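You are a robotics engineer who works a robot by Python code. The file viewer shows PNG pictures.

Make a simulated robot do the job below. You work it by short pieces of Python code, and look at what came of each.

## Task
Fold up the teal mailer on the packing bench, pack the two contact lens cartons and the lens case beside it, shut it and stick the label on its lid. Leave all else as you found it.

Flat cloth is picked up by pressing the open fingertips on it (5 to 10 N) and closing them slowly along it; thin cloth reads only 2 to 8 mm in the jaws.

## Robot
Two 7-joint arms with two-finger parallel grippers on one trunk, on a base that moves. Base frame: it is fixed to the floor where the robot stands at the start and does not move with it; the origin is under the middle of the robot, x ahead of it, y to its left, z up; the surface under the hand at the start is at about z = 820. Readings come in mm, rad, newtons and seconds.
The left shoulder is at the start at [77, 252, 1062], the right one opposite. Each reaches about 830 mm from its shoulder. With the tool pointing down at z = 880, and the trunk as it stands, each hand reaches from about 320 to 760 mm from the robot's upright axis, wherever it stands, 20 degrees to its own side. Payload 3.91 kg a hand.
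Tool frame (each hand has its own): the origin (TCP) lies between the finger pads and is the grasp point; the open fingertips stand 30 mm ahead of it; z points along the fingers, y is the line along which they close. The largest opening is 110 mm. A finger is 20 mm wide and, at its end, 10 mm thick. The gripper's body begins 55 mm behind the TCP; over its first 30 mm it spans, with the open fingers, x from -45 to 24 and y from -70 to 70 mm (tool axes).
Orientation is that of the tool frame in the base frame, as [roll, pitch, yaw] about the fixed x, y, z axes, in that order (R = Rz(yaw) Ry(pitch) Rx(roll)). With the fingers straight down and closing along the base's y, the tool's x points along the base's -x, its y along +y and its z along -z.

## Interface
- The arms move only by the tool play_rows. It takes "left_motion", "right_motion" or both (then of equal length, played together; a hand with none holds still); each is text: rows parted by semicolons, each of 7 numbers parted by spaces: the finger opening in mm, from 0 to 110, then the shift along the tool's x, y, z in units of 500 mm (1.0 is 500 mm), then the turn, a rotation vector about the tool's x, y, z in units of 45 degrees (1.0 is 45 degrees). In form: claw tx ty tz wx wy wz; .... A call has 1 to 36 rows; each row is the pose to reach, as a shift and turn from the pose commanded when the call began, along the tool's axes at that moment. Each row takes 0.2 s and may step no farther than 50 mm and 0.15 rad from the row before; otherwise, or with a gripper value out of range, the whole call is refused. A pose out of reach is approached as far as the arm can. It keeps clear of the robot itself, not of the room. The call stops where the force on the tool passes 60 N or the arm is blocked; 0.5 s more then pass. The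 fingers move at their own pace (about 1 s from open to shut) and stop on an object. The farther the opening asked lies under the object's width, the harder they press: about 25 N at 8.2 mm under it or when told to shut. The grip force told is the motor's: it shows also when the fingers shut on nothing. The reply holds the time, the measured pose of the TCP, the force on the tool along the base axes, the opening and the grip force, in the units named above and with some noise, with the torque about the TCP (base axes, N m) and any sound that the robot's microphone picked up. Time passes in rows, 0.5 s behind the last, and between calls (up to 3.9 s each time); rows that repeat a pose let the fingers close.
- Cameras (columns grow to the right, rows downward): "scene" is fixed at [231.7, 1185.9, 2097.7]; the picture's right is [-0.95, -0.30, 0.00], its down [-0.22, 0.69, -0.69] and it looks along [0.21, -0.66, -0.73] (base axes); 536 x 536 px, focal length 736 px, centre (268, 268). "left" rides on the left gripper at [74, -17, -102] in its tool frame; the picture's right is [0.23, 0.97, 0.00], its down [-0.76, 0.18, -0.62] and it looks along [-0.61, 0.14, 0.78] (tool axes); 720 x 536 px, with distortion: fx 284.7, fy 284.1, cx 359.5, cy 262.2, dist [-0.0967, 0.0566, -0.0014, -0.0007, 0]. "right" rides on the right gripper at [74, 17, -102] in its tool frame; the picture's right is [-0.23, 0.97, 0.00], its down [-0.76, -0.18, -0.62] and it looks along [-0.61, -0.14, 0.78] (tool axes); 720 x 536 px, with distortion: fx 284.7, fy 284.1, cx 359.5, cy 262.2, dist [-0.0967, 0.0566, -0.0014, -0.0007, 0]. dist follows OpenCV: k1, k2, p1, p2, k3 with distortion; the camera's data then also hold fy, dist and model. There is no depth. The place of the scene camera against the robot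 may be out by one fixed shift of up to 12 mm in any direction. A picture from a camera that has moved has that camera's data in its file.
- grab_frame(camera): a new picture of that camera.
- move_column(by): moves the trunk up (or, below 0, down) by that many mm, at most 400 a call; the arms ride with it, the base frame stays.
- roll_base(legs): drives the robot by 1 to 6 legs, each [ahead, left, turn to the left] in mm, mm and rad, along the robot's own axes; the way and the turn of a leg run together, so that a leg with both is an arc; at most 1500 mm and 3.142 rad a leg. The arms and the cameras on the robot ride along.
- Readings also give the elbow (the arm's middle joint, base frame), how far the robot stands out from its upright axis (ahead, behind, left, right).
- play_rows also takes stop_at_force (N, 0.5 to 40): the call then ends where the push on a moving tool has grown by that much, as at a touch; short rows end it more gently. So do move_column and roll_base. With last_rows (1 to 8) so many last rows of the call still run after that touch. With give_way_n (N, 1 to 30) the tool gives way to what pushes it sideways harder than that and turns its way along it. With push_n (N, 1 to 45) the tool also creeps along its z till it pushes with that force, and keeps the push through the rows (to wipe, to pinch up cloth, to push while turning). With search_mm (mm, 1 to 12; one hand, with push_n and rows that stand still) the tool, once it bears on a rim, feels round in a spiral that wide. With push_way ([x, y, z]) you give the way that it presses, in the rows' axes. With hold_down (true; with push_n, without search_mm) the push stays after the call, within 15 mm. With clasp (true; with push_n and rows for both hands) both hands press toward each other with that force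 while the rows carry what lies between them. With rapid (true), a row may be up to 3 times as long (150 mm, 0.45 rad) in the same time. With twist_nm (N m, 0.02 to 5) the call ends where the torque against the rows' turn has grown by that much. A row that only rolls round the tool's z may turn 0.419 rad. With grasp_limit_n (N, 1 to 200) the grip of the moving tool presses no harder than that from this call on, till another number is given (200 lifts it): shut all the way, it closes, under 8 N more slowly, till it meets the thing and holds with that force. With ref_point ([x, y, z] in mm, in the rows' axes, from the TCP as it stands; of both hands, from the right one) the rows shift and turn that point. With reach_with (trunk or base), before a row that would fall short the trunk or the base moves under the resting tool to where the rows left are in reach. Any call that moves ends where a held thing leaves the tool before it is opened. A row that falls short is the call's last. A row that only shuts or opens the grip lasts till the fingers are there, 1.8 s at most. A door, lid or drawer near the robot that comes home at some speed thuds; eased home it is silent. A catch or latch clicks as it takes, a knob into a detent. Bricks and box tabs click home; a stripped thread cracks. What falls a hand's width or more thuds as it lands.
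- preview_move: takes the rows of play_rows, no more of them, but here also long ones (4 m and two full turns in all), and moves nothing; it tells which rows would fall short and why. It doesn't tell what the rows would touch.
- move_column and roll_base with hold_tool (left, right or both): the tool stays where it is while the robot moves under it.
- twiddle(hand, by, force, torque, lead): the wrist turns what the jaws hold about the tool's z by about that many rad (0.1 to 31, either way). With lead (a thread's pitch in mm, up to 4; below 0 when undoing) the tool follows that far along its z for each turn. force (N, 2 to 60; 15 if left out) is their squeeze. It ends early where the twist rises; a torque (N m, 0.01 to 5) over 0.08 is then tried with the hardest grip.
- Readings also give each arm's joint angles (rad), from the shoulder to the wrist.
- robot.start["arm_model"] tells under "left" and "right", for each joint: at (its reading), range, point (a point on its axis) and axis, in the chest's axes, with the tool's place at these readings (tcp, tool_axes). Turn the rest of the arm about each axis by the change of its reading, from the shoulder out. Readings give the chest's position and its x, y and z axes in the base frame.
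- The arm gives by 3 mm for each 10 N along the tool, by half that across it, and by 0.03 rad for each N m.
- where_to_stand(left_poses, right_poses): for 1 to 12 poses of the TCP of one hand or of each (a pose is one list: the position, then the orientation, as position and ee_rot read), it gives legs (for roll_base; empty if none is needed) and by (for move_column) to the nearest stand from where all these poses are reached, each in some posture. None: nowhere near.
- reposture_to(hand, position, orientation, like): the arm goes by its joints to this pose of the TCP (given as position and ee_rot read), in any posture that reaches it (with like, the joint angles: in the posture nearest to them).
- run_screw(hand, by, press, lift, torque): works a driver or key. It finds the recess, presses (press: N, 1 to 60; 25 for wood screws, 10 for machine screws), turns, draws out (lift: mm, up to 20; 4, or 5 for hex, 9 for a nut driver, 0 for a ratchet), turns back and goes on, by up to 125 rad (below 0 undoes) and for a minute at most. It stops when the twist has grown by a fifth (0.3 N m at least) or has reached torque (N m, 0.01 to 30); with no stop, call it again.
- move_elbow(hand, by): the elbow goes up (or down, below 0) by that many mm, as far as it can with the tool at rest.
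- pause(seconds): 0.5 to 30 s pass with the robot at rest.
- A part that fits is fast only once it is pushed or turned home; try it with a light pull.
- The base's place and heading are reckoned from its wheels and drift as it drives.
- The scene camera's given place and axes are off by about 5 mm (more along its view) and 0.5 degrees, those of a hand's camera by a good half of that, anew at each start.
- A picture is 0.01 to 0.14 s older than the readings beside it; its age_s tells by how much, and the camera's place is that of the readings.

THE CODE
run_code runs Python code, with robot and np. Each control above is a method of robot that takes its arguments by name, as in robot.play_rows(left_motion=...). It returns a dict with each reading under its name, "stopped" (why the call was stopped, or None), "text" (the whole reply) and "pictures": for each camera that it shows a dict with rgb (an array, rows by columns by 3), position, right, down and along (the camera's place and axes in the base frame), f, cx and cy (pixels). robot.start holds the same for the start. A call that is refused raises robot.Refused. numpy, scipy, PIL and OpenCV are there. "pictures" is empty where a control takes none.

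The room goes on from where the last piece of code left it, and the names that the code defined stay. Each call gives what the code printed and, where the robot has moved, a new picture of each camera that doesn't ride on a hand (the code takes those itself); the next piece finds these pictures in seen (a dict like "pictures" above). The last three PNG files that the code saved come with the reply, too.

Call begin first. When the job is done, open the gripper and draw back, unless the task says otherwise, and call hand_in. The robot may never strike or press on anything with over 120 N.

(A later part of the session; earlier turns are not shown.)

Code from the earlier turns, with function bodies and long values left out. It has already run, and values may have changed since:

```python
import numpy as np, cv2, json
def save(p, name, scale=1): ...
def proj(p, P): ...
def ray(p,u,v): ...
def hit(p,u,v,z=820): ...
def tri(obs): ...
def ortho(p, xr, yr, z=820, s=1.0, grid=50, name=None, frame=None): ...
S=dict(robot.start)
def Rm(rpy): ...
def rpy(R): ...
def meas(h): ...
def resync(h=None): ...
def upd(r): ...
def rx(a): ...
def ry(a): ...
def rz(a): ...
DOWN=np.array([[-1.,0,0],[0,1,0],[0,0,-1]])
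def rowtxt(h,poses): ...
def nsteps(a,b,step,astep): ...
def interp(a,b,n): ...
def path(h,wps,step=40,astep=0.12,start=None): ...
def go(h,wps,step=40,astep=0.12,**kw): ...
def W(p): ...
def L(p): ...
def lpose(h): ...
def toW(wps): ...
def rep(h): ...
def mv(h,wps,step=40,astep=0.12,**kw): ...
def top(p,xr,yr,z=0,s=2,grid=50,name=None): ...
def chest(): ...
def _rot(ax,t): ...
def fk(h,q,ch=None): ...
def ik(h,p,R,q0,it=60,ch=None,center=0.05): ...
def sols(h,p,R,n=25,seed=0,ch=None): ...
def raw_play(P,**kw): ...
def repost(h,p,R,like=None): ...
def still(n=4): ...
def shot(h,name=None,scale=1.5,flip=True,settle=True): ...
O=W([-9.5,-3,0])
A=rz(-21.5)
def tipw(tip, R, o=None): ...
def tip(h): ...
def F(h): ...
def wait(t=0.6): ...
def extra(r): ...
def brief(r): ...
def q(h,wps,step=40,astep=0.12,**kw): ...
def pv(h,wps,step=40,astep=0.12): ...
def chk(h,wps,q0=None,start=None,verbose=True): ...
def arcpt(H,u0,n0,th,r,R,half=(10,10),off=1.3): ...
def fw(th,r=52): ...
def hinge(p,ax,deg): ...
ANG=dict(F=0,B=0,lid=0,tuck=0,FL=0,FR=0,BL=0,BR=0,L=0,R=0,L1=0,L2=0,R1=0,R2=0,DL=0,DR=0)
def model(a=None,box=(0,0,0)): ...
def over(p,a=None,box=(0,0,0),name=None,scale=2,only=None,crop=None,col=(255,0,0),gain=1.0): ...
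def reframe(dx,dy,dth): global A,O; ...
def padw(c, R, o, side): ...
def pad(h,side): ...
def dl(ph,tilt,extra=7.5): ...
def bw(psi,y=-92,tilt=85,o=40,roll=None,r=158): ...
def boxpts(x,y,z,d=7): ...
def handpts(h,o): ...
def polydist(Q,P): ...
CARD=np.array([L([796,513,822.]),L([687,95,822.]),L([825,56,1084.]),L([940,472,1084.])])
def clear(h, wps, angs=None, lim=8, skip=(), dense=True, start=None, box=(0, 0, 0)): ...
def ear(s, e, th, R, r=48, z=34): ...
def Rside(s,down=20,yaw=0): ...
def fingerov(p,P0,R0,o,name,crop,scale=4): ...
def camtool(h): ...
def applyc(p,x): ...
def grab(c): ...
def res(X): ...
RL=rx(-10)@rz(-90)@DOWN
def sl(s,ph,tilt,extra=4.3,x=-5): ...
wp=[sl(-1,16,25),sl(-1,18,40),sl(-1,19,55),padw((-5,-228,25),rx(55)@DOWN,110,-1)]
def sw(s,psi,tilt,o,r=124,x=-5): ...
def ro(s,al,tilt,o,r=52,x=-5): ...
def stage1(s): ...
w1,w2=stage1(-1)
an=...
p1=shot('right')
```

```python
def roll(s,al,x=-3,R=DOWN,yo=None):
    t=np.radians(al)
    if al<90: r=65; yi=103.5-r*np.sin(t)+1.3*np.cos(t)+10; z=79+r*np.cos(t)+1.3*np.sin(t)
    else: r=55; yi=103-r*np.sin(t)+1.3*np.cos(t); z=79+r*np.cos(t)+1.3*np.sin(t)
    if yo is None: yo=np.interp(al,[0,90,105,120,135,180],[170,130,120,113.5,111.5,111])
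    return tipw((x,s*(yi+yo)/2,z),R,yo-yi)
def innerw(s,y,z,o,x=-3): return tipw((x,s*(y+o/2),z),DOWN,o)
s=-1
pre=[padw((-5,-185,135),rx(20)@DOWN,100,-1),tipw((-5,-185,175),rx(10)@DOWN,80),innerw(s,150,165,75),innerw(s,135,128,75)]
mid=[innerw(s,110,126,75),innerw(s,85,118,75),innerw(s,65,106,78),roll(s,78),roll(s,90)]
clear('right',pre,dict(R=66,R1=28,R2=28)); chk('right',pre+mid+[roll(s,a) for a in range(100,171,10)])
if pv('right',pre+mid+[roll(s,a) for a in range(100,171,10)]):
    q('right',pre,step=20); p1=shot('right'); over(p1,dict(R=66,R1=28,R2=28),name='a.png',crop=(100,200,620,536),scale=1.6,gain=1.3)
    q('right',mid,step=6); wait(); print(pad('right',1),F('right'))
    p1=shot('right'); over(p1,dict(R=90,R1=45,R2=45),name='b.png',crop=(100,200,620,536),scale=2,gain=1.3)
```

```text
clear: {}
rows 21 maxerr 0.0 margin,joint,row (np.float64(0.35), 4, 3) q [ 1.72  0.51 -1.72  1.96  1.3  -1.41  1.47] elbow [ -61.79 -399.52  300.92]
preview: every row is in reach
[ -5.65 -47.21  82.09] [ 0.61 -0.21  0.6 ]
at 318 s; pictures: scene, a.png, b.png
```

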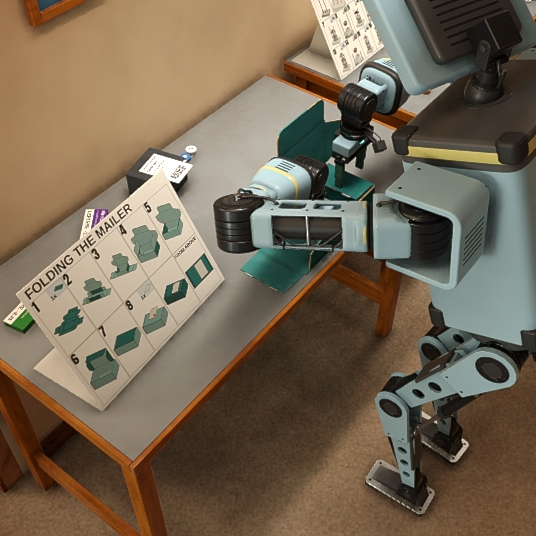

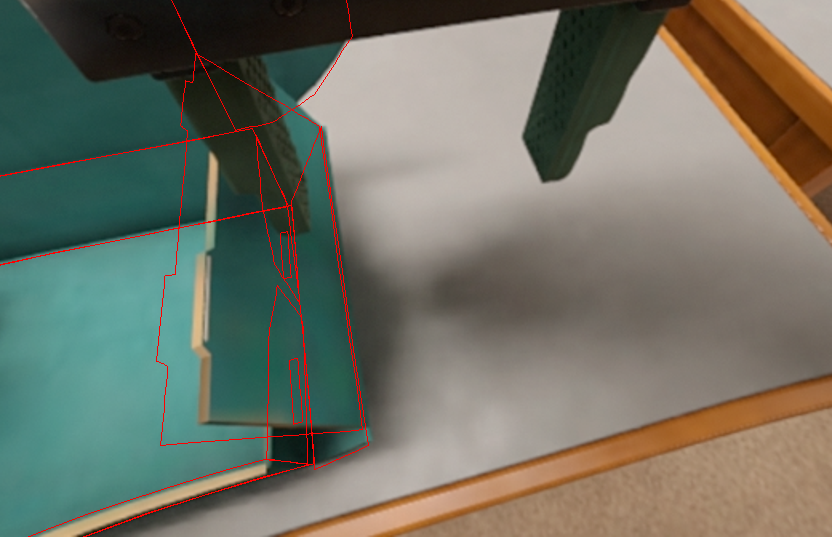

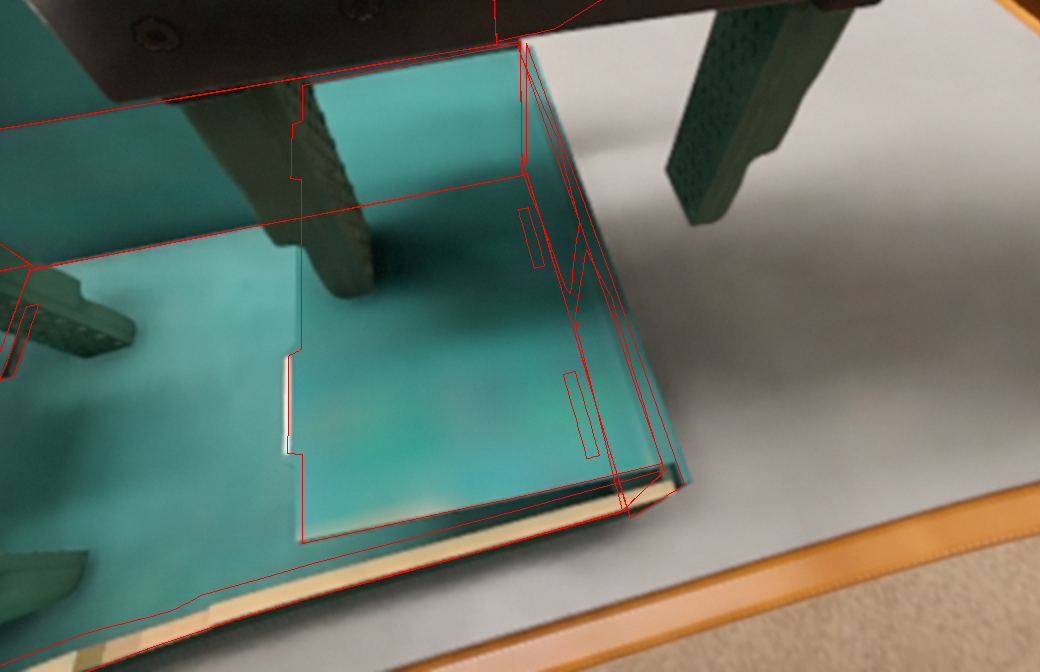

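```python
for grp in [(97,104,111,118),(125,132,139,146),(152,158,164)]:
    r=q('right',[roll(-1,a) for a in grp],step=8); wait(); print(grp[-1],pad('right',1),pad('right',-1),F('right'),S['right_finger_force'])
    if np.linalg.norm(F('right'))>15: break
    if grp[-1]==146:
        p1=shot('right'); over(p1,dict(R=90,R1=73,R2=73),name='a.png',crop=(100,200,620,536),scale=1.8,gain=1.5)
p1=shot('right'); over(p1,dict(R=90,R1=82,R2=82),name='b.png',crop=(100,200,620,536),scale=2,gain=1.5);
```

```text
118 [ -4.23 -52.86  55.58] [  -4.42 -113.26   55.42] [1.79 0.65 0.4 ] 0.2
146 [ -5.28 -69.5   34.39] [  -5.45 -110.1    34.21] [1.25 1.83 0.1 ] 0.5
164 [ -6.31 -84.25  28.59] [  -6.39 -109.95   28.42] [0.49 4.54 4.  ] 2.4
at 324 s; pictures: scene, a.png, b.png
```

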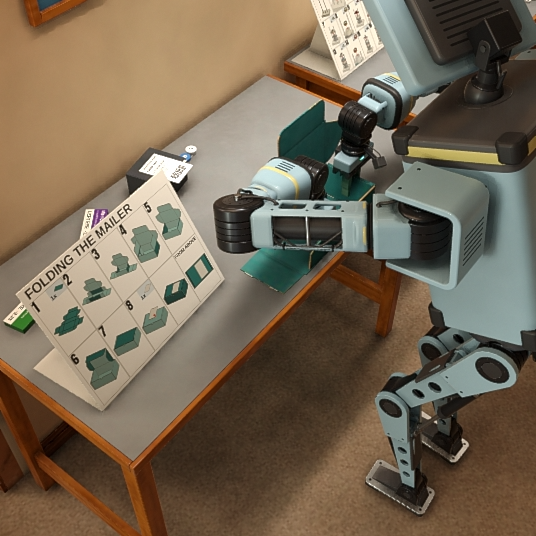

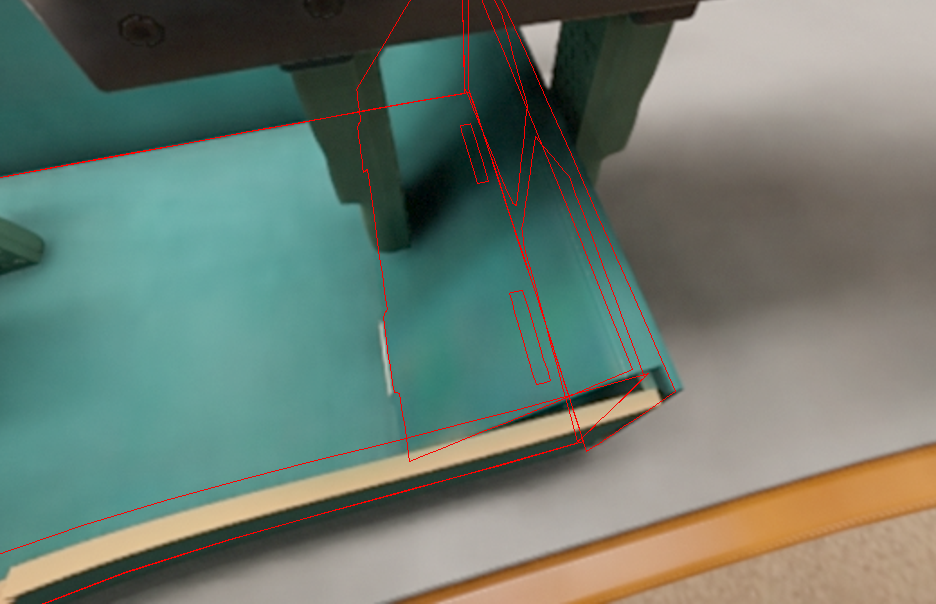

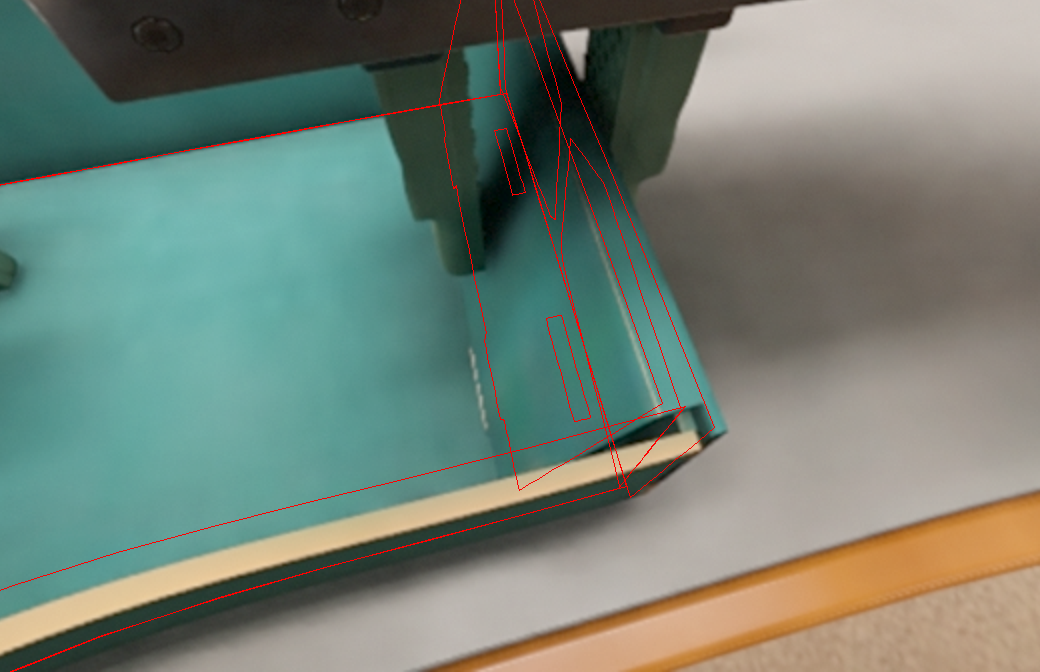

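```python
def sq(s,o,yo=111.5,z=26.5,x=-3): return tipw((x,s*(yo-o/2),z),DOWN,o)
for o in (21,17,13,9,5):
    r=q('right',[sq(-1,o)],step=8,grasp_limit_n=25); wait(); print(o,pad('right',1),pad('right',-1),F('right'),S['right_finger_force'],S['right_opening'])
    if np.linalg.norm(F('right'))>20: break
p1=shot('right'); over(p1,dict(R=90,R1=90,R2=90),name='b.png',crop=(100,200,620,536),scale=2,gain=1.5);
```

```text
21 [ -5.83 -86.13  29.59] [  -5.81 -109.73   29.22] [-0.16  6.32  2.1 ] 6.9 23.6
17 [ -6.79 -88.16  30.6 ] [  -6.75 -109.96   30.21] [-0.02  8.6   4.7 ] 13.9 21.8
13 [ -6.51 -90.96  31.06] [  -6.49 -110.46   30.56] [-1.42 11.29  5.1 ] 18.8 19.5
9 [ -6.08 -92.38  30.44] [  -6.07 -109.97   29.98] [-0.21 10.88  5.8 ] 20.5 17.6
5 [ -5.09 -93.32  31.45] [  -5.06 -110.31   30.98] [-1.91 14.41  6.5 ] 19.4 17.0
at 331 s; pictures: scene, b.png
```

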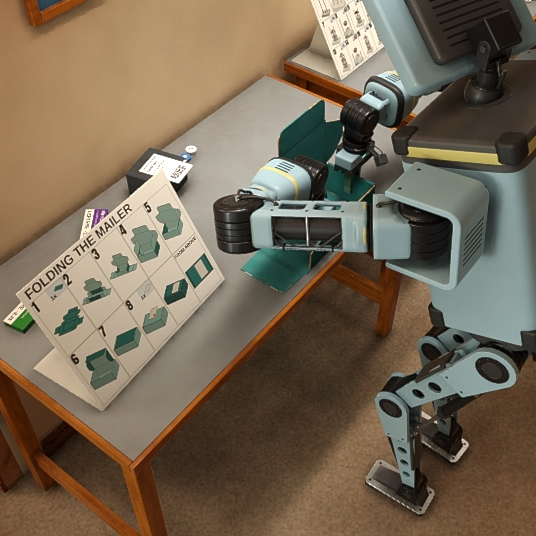

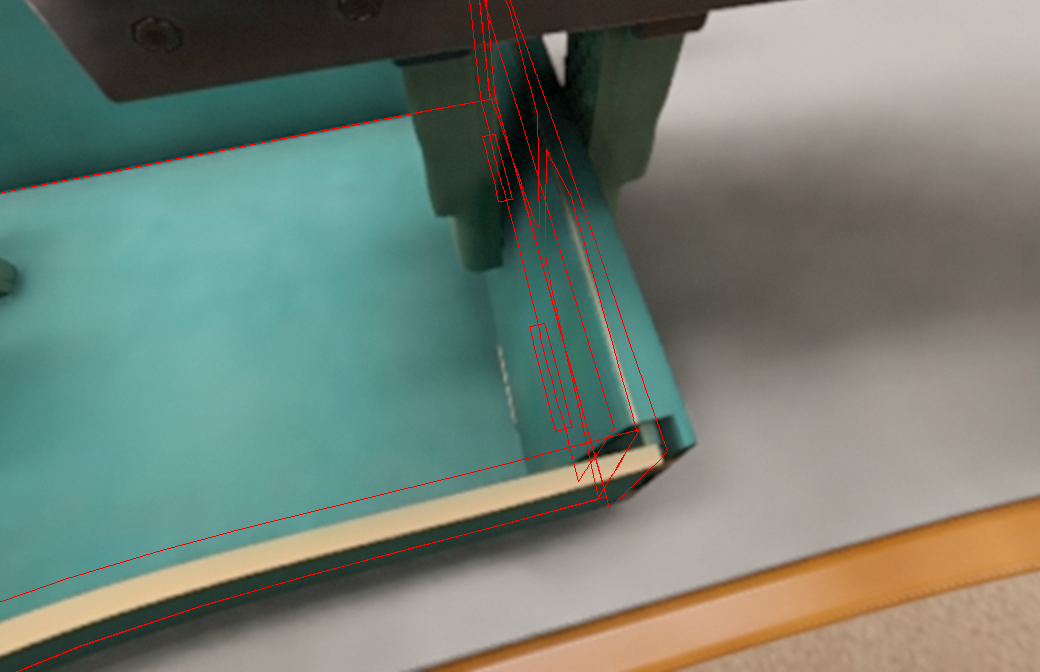

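```python
over(p1,only=['none'],name='a.png',crop=(300,230,500,480),scale=5,gain=1.8)
top(p1,(-80,80),(-130,-40),z=2.5,s=6,grid=10,name='b.png'); print(F('left'),tip('left'),S['right_ft_torque'])
```

```text
[ 0.24 -2.15 25.  ] [-10.31  65.61   3.98] [0.6, -0.21, -0.1]
at 331 s; pictures: a.png, b.png
```

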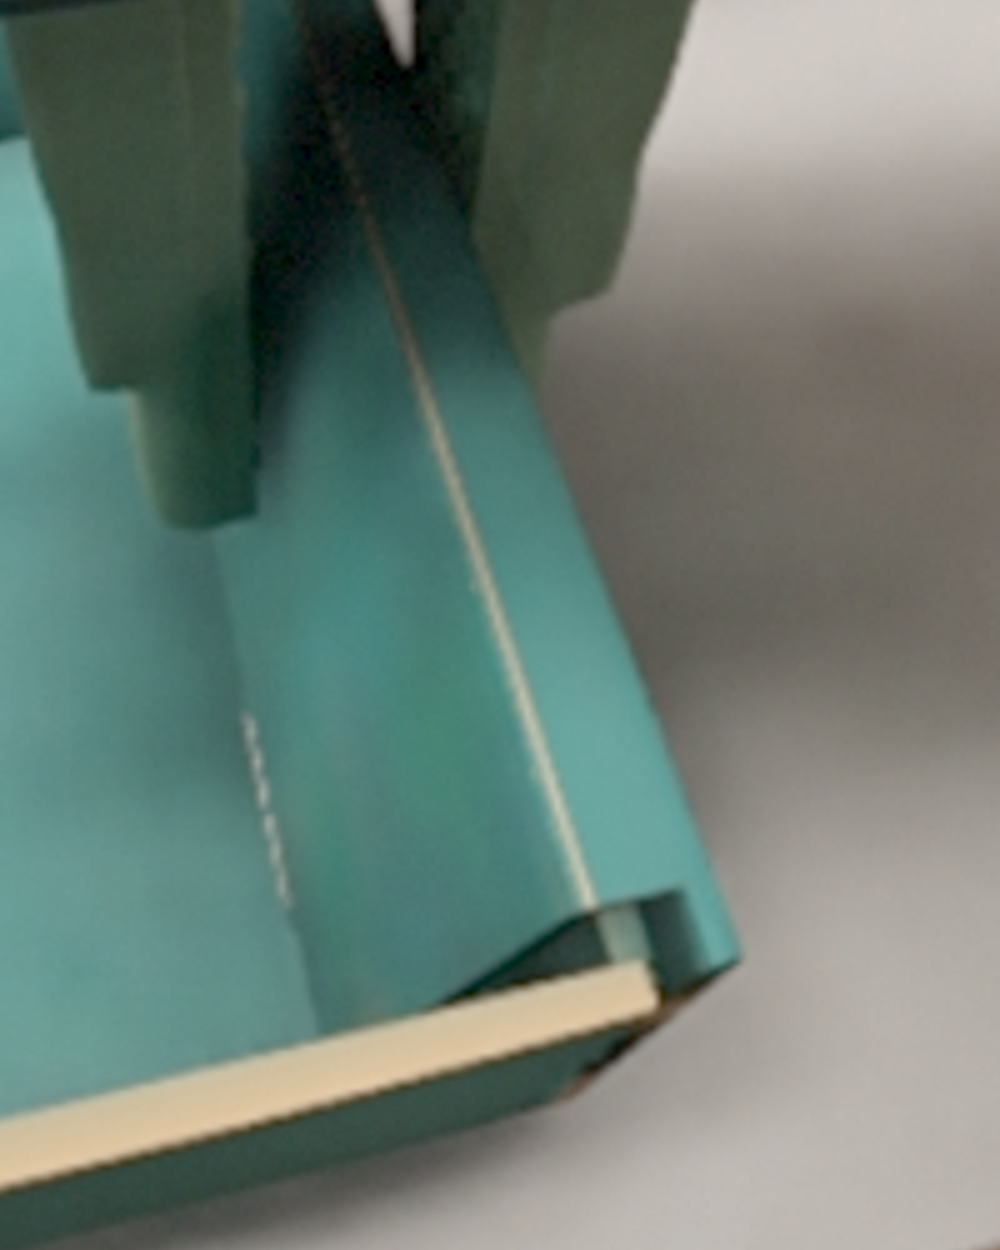

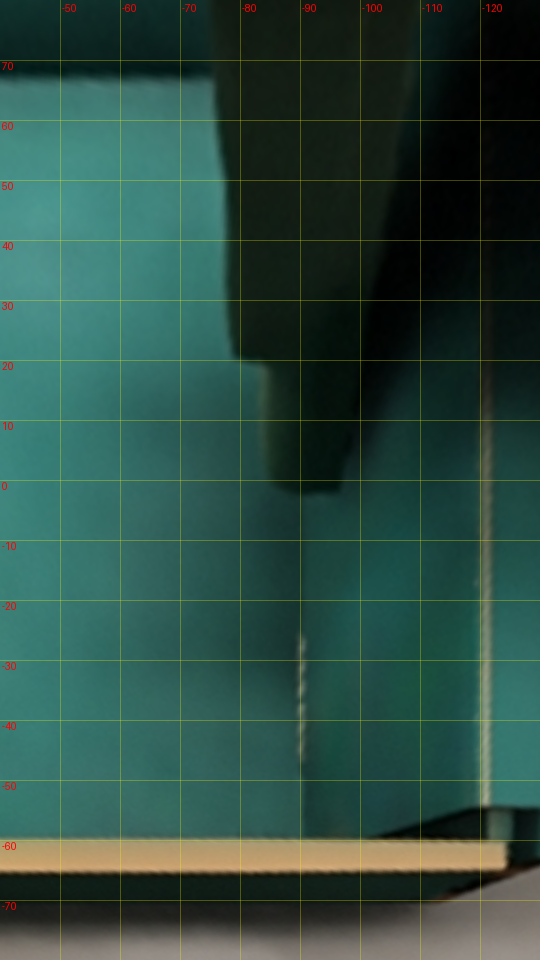

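```python
for z in (30,33,35):
    r=q('right',[sq(-1,5,yo=109,z=z)],step=2); wait(); print(z,pad('right',1),pad('right',-1),F('right'),S['right_finger_force'],S['right_opening'])
p1=shot('right'); top(p1,(-80,80),(-130,-40),z=2.5,s=4,grid=10,name='b.png');
```

```text
30 [ -6.43 -95.75  30.54] [  -6.38 -110.95   30.27] [-1.34  6.96  1.2 ] 15.1 15.2
33 [  -6.69 -101.73   32.3 ] [  -6.7  -110.63   32.3 ] [-1.77  4.89 -2.1 ] 13.9 8.9
35 [  -5.45 -101.32   32.  ] [  -5.43 -110.22   32.  ] [-0.88  6.27 -5.7 ] 14.0 8.9
at 335 s; pictures: scene, b.png
```

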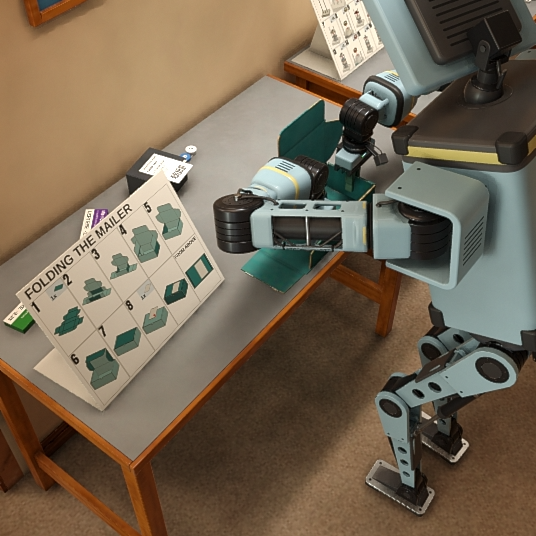

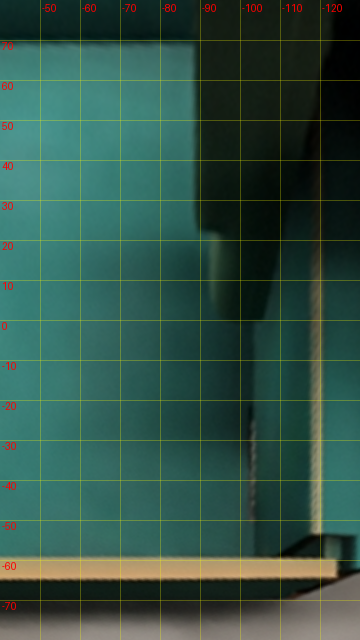

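```python
def wait(t=0.6):
    r=robot.pause(seconds=t); upd(r); extra(r); return r
r=q('right',[sq(-1,1,yo=106.5,z=29.5)],step=2); wait(); print(pad('right',1),pad('right',-1),F('right'),S['right_finger_force'],S['right_opening'])
r=q('right',[tipw((-3,-105.5,31),DOWN,20),tipw((-3,-100,31),DOWN,45)],step=3); wait(1); print(F('right'))
q('right',[tipw((-3,-95,100),DOWN,60),tipw((-5,-85,110),rx(10)@DOWN,110)],step=15)
ANG.update(R=90,R1=90,R2=90)
p1=shot('right'); over(p1,name='a.png',crop=(100,200,620,536),scale=2,gain=1.5); over(p1,only=['none'],name='b.png',crop=(280,230,480,420),scale=4,gain=1.8);
```

```text
[  -5.15 -101.5    31.9 ] [  -5.14 -110.4    31.9 ] [0.49 0.71 6.6 ] 13.9 8.9
[-1.22 -0.44  0.5 ]
  >> heard: click, click
at 341 s; pictures: scene, a.png, b.png
```

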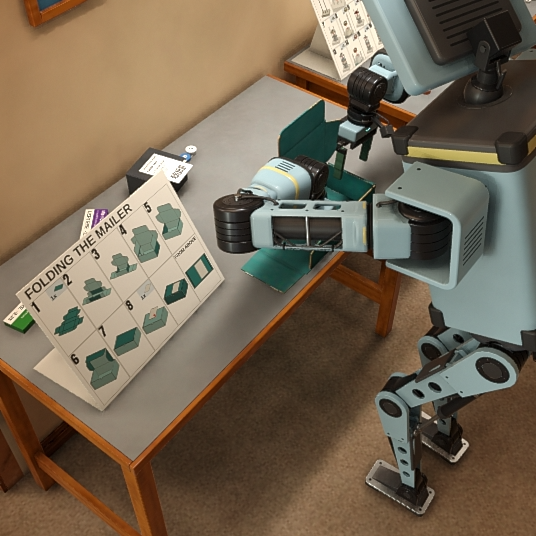

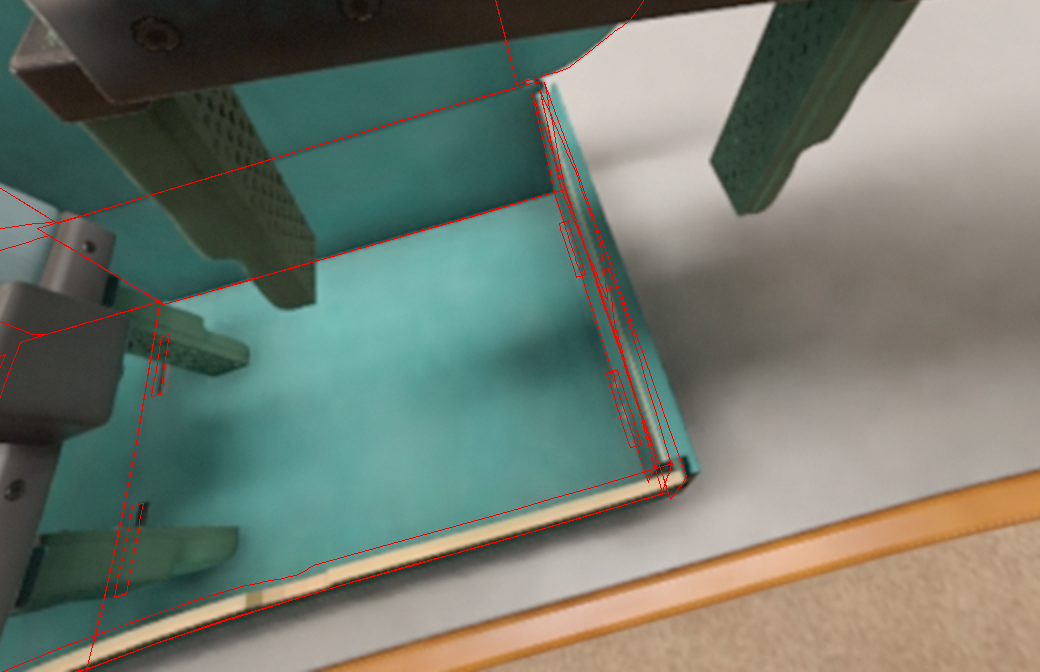

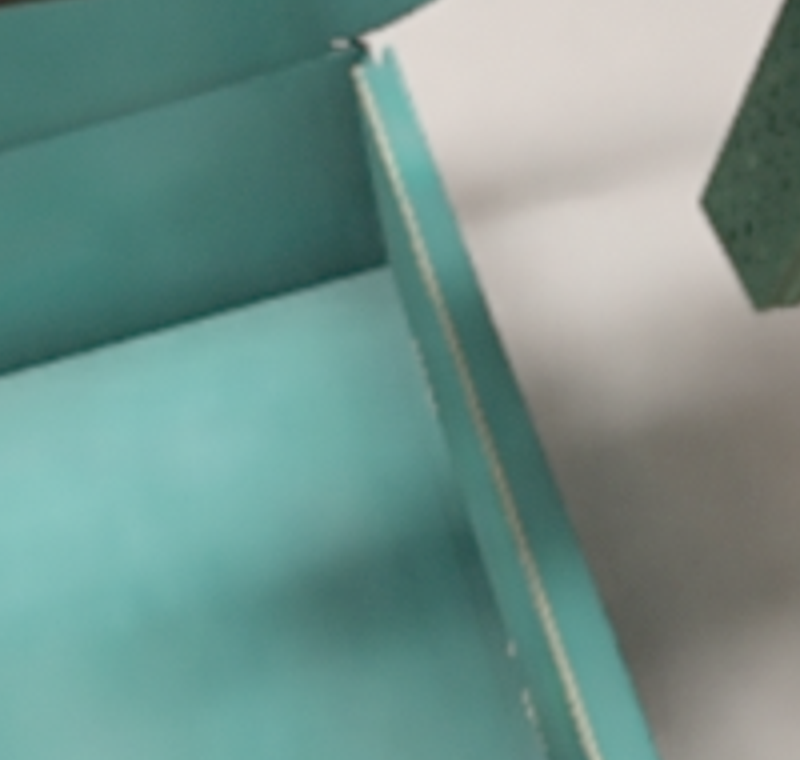

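```python
mv('right',[tipw((-20,-330,170),DOWN,110)],step=30)
q('left',[tipw((-10,66,-1),RL,62)],step=2); wait(); print(F('left'))
mv('left',[tipw((-10,-74,-1),RL,62)],step=8)
p1=shot('left'); over(p1,box=(0,-140,0),name='a.png',crop=(100,200,620,536),scale=2,gain=1.3)
p2=shot('right'); over(p2,box=(0,-140,0),name='b.png',crop=(0,200,520,536),scale=2,gain=1.3);
```

```text
t=343 ok
  right p [ -24.2 -329.4  200.1] err [-4.2  0.6  0.1] 0.3deg F [-1.5 -0.1  0.9] open 109.9 grip 0.0
[ 1.91  0.9  10.2 ]
t=349 ok
  left p [-10.2 -68.   33. ] err [-0.2  0.8  4.5] 0.4deg F [-0.2  4.2  9.8] open 61.6 grip 0.1
at 350 s; pictures: scene, a.png, b.png
```

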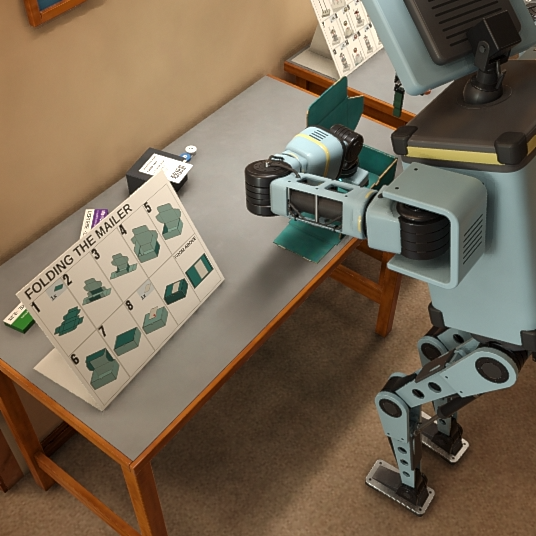

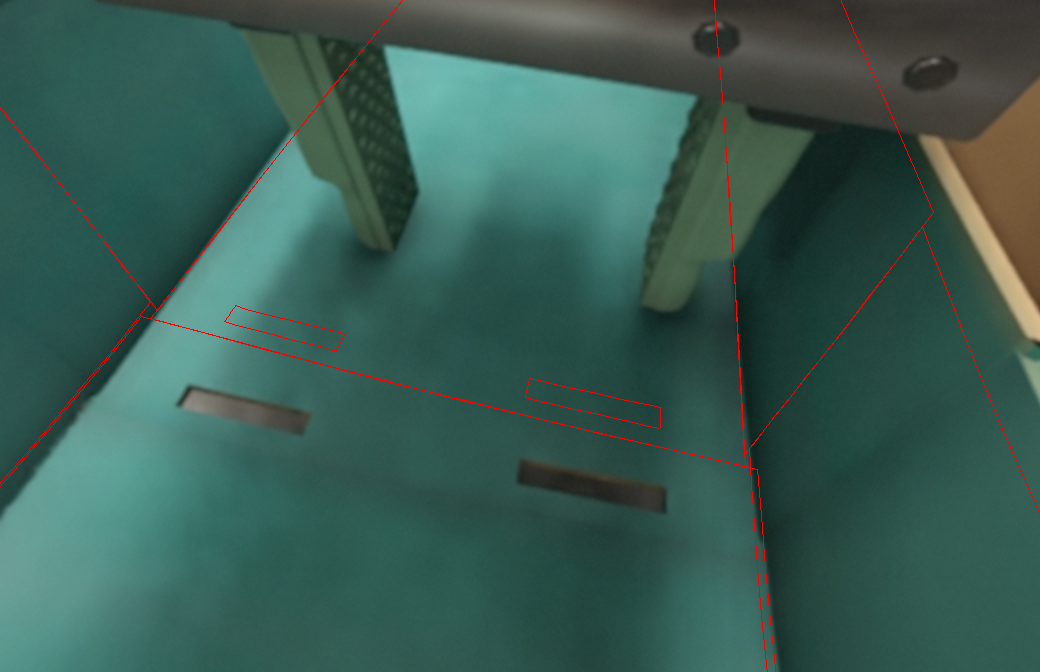

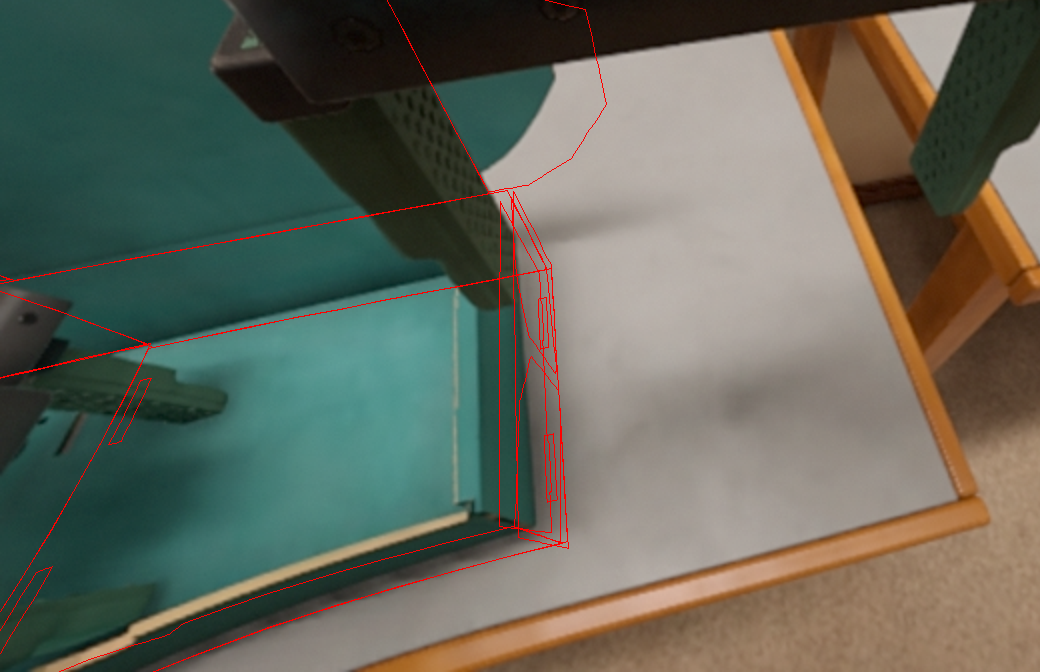

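```python
TAB=dict(O=O.copy(),A=A.copy())
CARDW=CARD@A.T+O
_ref=reframe
def reframe(dx,dy,dth):
    global O,A,CARD
    O=W([dx,dy,0]); A=A@rz(dth); CARD=(CARDW-O)@A
mv('left',[tipw((-10,-74,40),RL,62)],step=10)
reframe(0,-121,0)
mv('left',[tipw((-15,55,125),RL,62),tipw((-25,240,150),RL,62)],step=25)
RR=rx(9)@rz(90)@DOWN
wp=[tipw((-40,-160,150),rz(45)@DOWN,70),tipw((-15,-62,125),RR,62)]
clear('right',wp); chk('right',wp)
if pv('right',wp): mv('right',wp,step=25)
p1=shot('right'); top(p1,(-110,110),(-130,130),z=2.5,s=3,grid=20,name='a.png')
p2=shot('left'); top(p2,(-110,110),(50,330),z=2.5,s=3,grid=20,name='b.png');
```

```text
t=351 ok
  left p [-10.8 -69.2  71.3] err [-0.8 -0.4  1.8] 0.1deg F [-0.3  0.6  0.2] open 61.6 grip 0.1
t=354 ok
  left p [-27.  245.5 180.5] err [-2.   0.3  1. ] 0.1deg F [-0.1  0.7  0.4] open 61.6 grip 0.1
clear: {}
rows 12 maxerr 0.0 margin,joint,row (np.float64(0.21), 4, 5) q [ 1.83  0.9  -1.54  2.21  1.53 -1.42 -0.28] elbow [-128.4  -383.48  344.94]
preview: every row is in reach
t=358 ok
  right p [-17.5 -67.3 155.3] err [-2.5 -0.6  0.7] 0.1deg F [-0.1  0.7 -0.3] open 62.1 grip 0.1
at 359 s; pictures: scene, a.png, b.png
```

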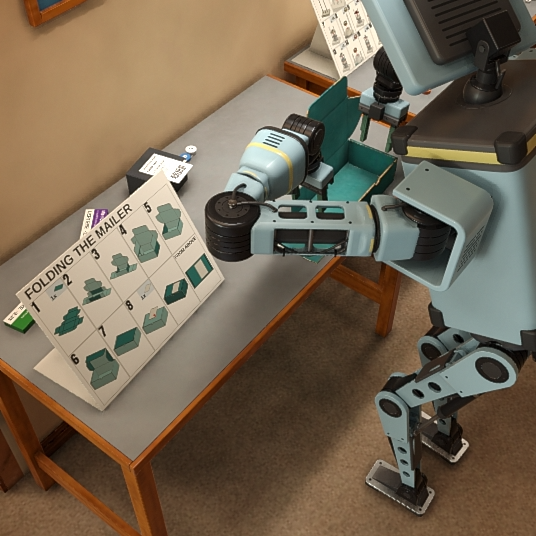

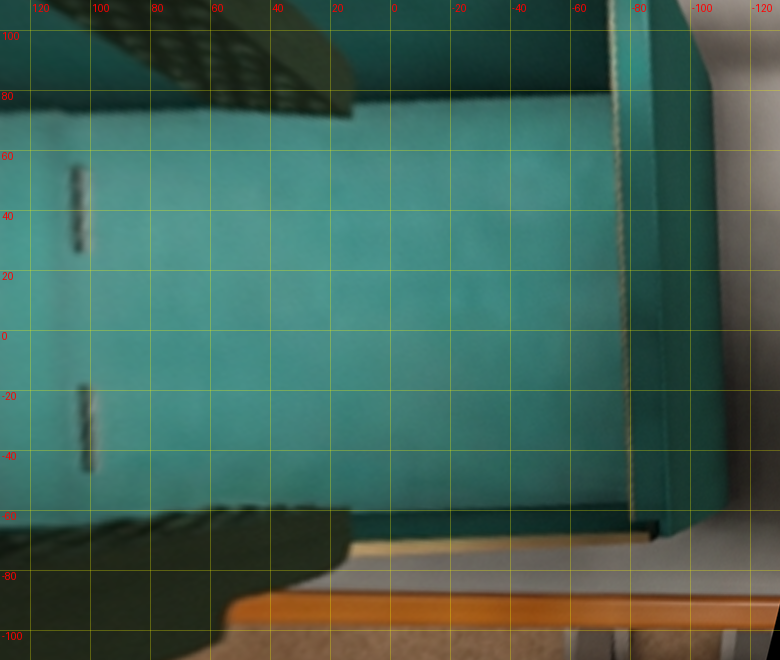

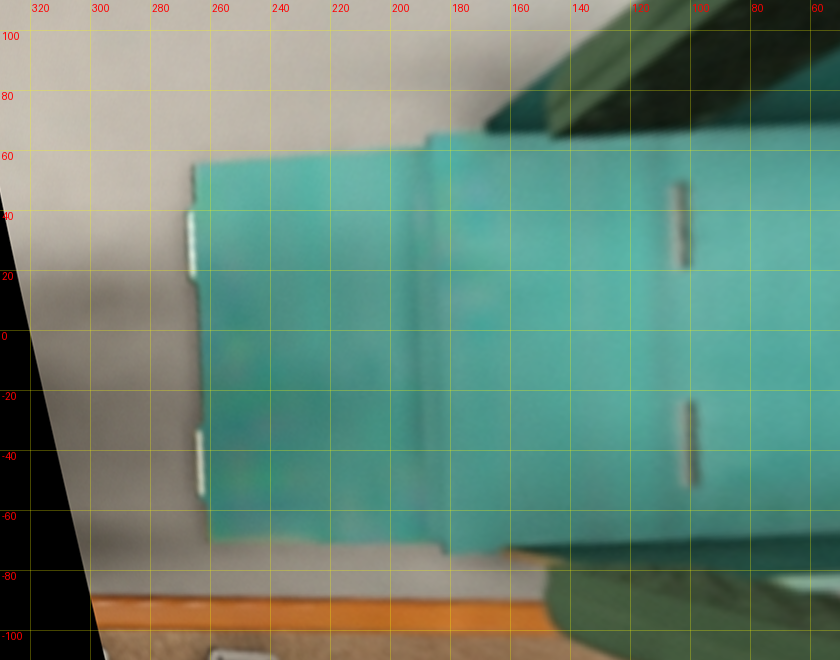

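```python
reframe(5,0,2.0); ANG.update(F=90,B=90)
mv('right',[tipw((-7,-60,95),RR,62),tipw((-7,-60,14),RR,62)],step=15); mv('right',[tipw((-7,-60,-5),RR,62)],step=4)
Re=Rside(1,20)
appr=[tipw((-10,240,160),rx(-30)@DOWN,0),tipw((70,225,130),Rside(1,30),0),tipw((97,205,80),Re,0),tipw((97,200,36),Re,0),ear(1,1,-15,Re)]
ths=list(range(-15,116,10))+[120]
clear('left',appr); clear('left',[ear(1,1,t,Re) for t in ths],[dict(BL=max(t,0)) for t in ths],skip=['BL'])
chk('left',appr+[ear(1,1,t,Re) for t in ths]); pv('left',appr+[ear(1,1,t,Re) for t in ths]); print(CARD)
```

```text
t=361 ok
  right p [ -9.9 -65.2  44.3] err [-2.9 -0.5  0.7] 0.1deg F [2.1 0.5 0.3] open 62.1 grip 0.1
t=362 ok
  right p [ -8.6 -64.5  33.1] err [-1.6  0.2  8.5] 0.2deg F [-2.9 -4.3 20. ] open 61.6 grip 0.0
clear: {'wrist-card': (0.0, 3), 'finger-BL': (7.9, 4)}
clear: {'wrist-card': (18.4, 0)}
rows 44 maxerr 0.0 margin,joint,row (np.float64(0.26), 4, 10) q [ 0.74  0.49 -0.75  1.77  1.59 -0.89  2.07] elbow [-202.01  508.14   92.81]
preview: every row is in reach
[[ 67.53 840.78   2.  ]
 [ 96.42 409.77   2.  ]
 [239.67 416.44 264.  ]
 [217.11 847.46 264.  ]]
at 362 s; pictures: scene
```

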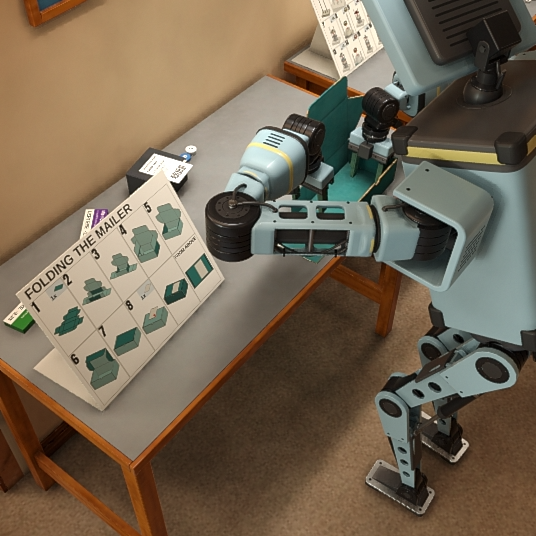

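```python
def earL(e,t): return ear(1,e,t,Rside(1,float(np.interp(t,[0,50],[38,19]))) if e>0 else Rside(1,19))
R38=Rside(1,38)
appr=[tipw((-10,230,160),rx(-25)@DOWN,0),tipw((50,215,130),Rside(1,45),0),tipw((95,195,95),R38,0),tipw((96,165,38),R38,0),earL(1,-15)]
ra=clear('left',appr); rb=clear('left',[earL(1,t) for t in ths],[dict(BL=max(t,0)) for t in ths],skip=['BL'])
chk('left',appr+[earL(1,t) for t in ths])
if pv('left',appr+[earL(1,t) for t in ths]) and not any(k[1]=='card' for k in list(ra)+list(rb)):
    mv('left',appr[:2]); mv('left',appr[2:3],step=20); p1=shot('left'); over(p1,name='a.png',crop=(0,150,720,536),scale=1.6,gain=1.3)
```

```text
clear: {}
clear: {}
rows 44 maxerr 0.0 margin,joint,row (np.float64(0.27), 4, 10) q [ 0.83  0.56 -0.89  1.76  1.72 -0.76  2.03] elbow [-184.07  527.26  112.73]
preview: left hand would fall short: row 21, 22, 23, 24, 25, 26, 27, 28, 29, 30, 31, 32 (row 21: joint 7 at its end (1 is at the shoulder); short by 1.0 mm and 0.559 rad; another posture of the arm reaches the last pose; with reach_with the robot looks for a place from which the rows are in reach)
at 362 s; pictures: scene
```

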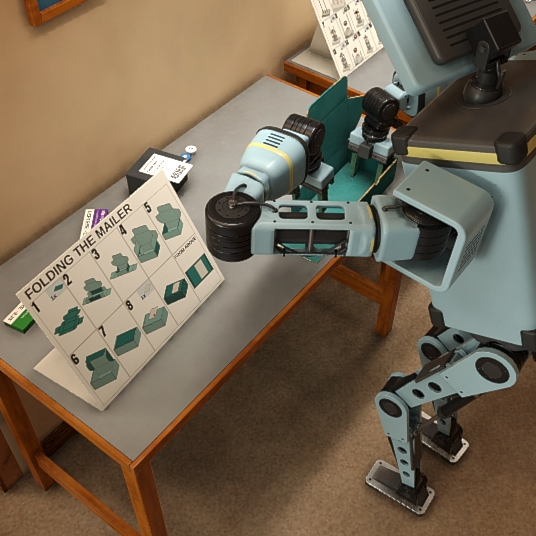

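```python
R55=rx(-56)@DOWN
def earL(e,t): return ear(1,e,t,R55)
appr=[tipw((-10,230,160),rx(-25)@DOWN,0),tipw((50,215,130),rx(-45)@DOWN,0),tipw((95,190,95),R55,0),tipw((96,165,38),R55,0),earL(1,-15)]
ra=clear('left',appr); rb=clear('left',[earL(1,t) for t in ths],[dict(BL=max(t,0)) for t in ths],skip=['BL'])
chk('left',appr+[earL(1,t) for t in ths])
if pv('left',appr+[earL(1,t) for t in ths]) and not any(k[1]=='card' for k in list(ra)+list(rb)):
    mv('left',appr[:2]); mv('left',appr[2:],step=15); p1=shot('left'); over(p1,name='a.png',crop=(0,150,720,536),scale=1.6,gain=1.3)
```

```text
clear: {}
clear: {}
rows 36 maxerr 0.0 margin,joint,row (np.float64(0.27), 4, 10) q [ 0.99  0.59 -1.02  1.86  1.39 -0.86  0.87] elbow [-148.99  530.96  140.05]
preview: every row is in reach
t=366 ok
  left p [ 47.6 235.1 153. ] err [-2.4 -1.1  1.8] 0.2deg F [ 0.3  0.5 -0.4] open 0.0 grip 18.9
t=370 ok
  left p [ 91.4 172.9  51.9] err [-1.5 -1.1  1.1] 0.2deg F [-0.7 -0.2  0.1] open 0.0 grip 19.5
at 370 s; pictures: scene, a.png
```

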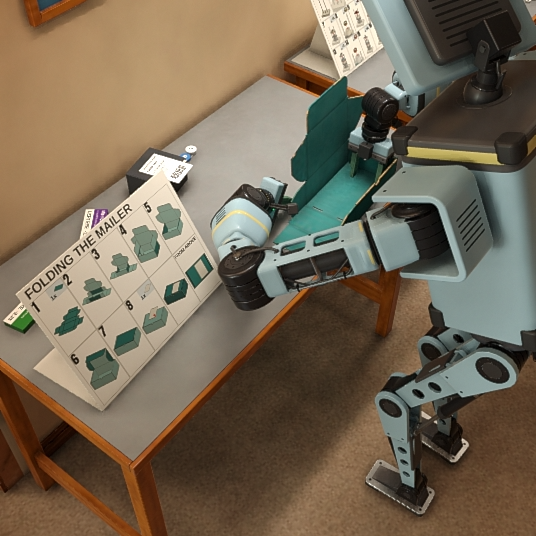

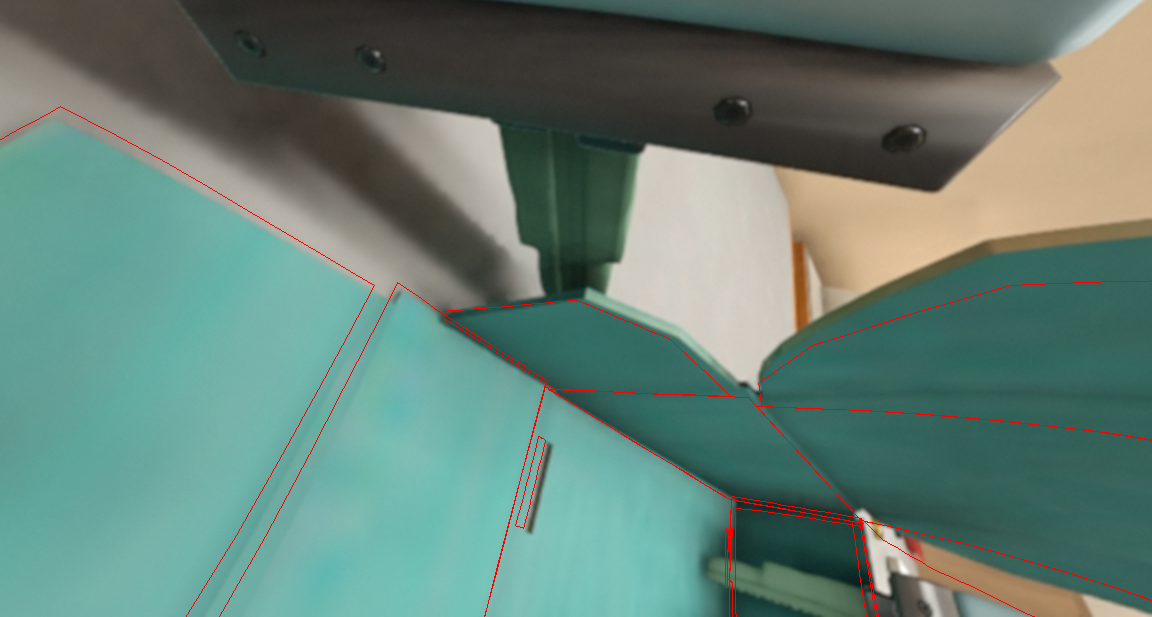

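```python
q('left',[earL(1,t) for t in ths],step=9,astep=0.06); wait(1.5); print(tip('left'),F('left'))
q('left',[earL(1,t) for t in range(110,54,-12)],step=9); wait(0.6)
p1=shot('left'); over(p1,dict(BL=86),name='a.png',crop=(0,150,720,536),scale=1.6,gain=1.3)
ANG.update(BL=86)
appr=[tipw((10,200,55),R55,0),tipw((-97,200,50),R55,0),earL(-1,-15)]
ra=clear('left',appr); rb=clear('left',[earL(-1,t) for t in ths],[dict(FL=max(t,0)) for t in ths],skip=['FL'])
chk('left',appr+[earL(-1,t) for t in ths]); pv('left',appr+[earL(-1,t) for t in ths])
```

```text
[22.06 90.35 35.2 ] [-0.84  0.99 -1.4 ]
clear: {}
clear: {}
rows 24 maxerr 0.0 margin,joint,row (np.float64(0.19), 4, 6) q [ 1.02  0.67 -1.17  2.    1.3  -0.74  1.03] elbow [-150.05  554.67  157.25]
preview: every row is in reach
at 379 s; pictures: scene, a.png
```

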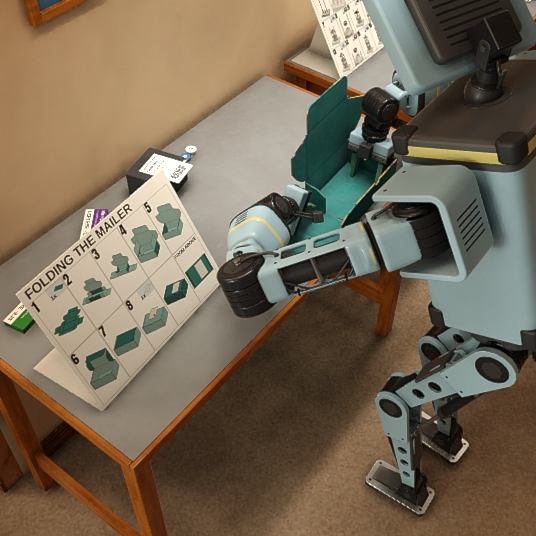

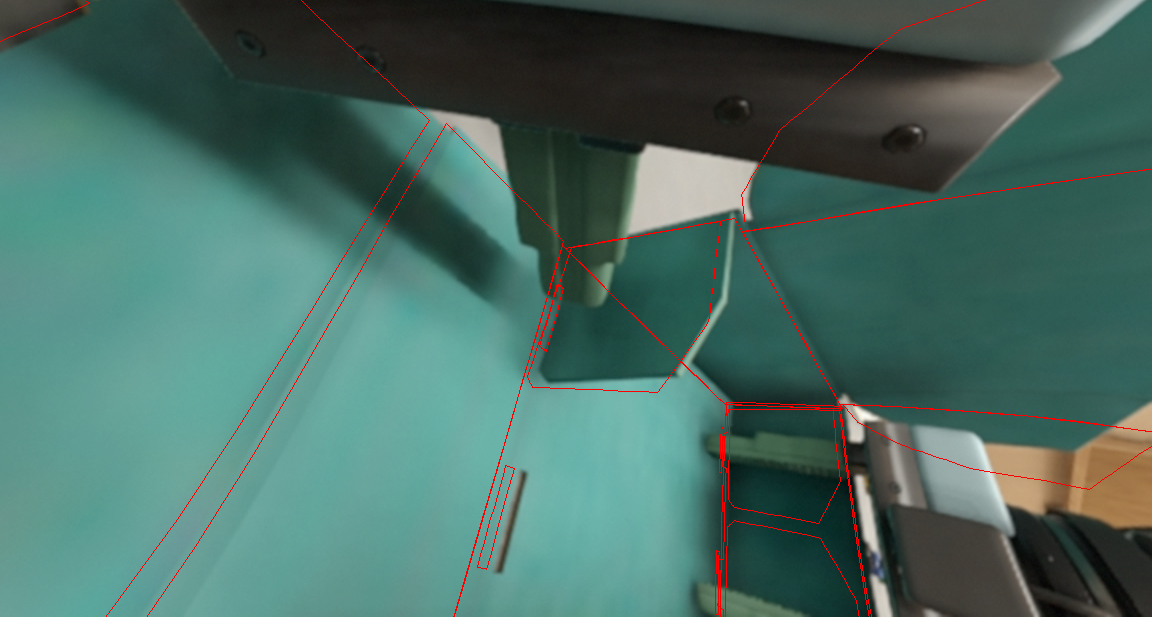

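```python
mv('left',appr,step=20)
q('left',[earL(-1,t) for t in ths],step=9,astep=0.06); wait(1.5); print(tip('left'),F('left'))
q('left',[earL(-1,t) for t in range(110,54,-12)],step=9); wait(0.6)
ANG.update(FL=86)
wp=[tipw((-30,190,70),R55,0),tipw((-10,215,110),rx(-25)@DOWN,110)]
clear('left',wp); mv('left',wp,step=20)
p1=shot('left'); over(p1,name='a.png',crop=(100,200,720,536),scale=2,gain=1.3);
```

```text
t=382 ok
  left p [-93.  172.3  51.4] err [-0.1 -1.8  0.6] 0.3deg F [-0.3  1.   0. ] open 0.0 grip 19.9
[-21.85  90.78  34.93] [ 0.6  0.4 -0.9]
clear: {}
t=393 ok
  left p [-10.4 227.8 140. ] err [-0.4  0.2  2.8] 0.3deg F [ 0.3 -0.1  1.1] open 110.1 grip 0.1
at 394 s; pictures: scene, a.png
```

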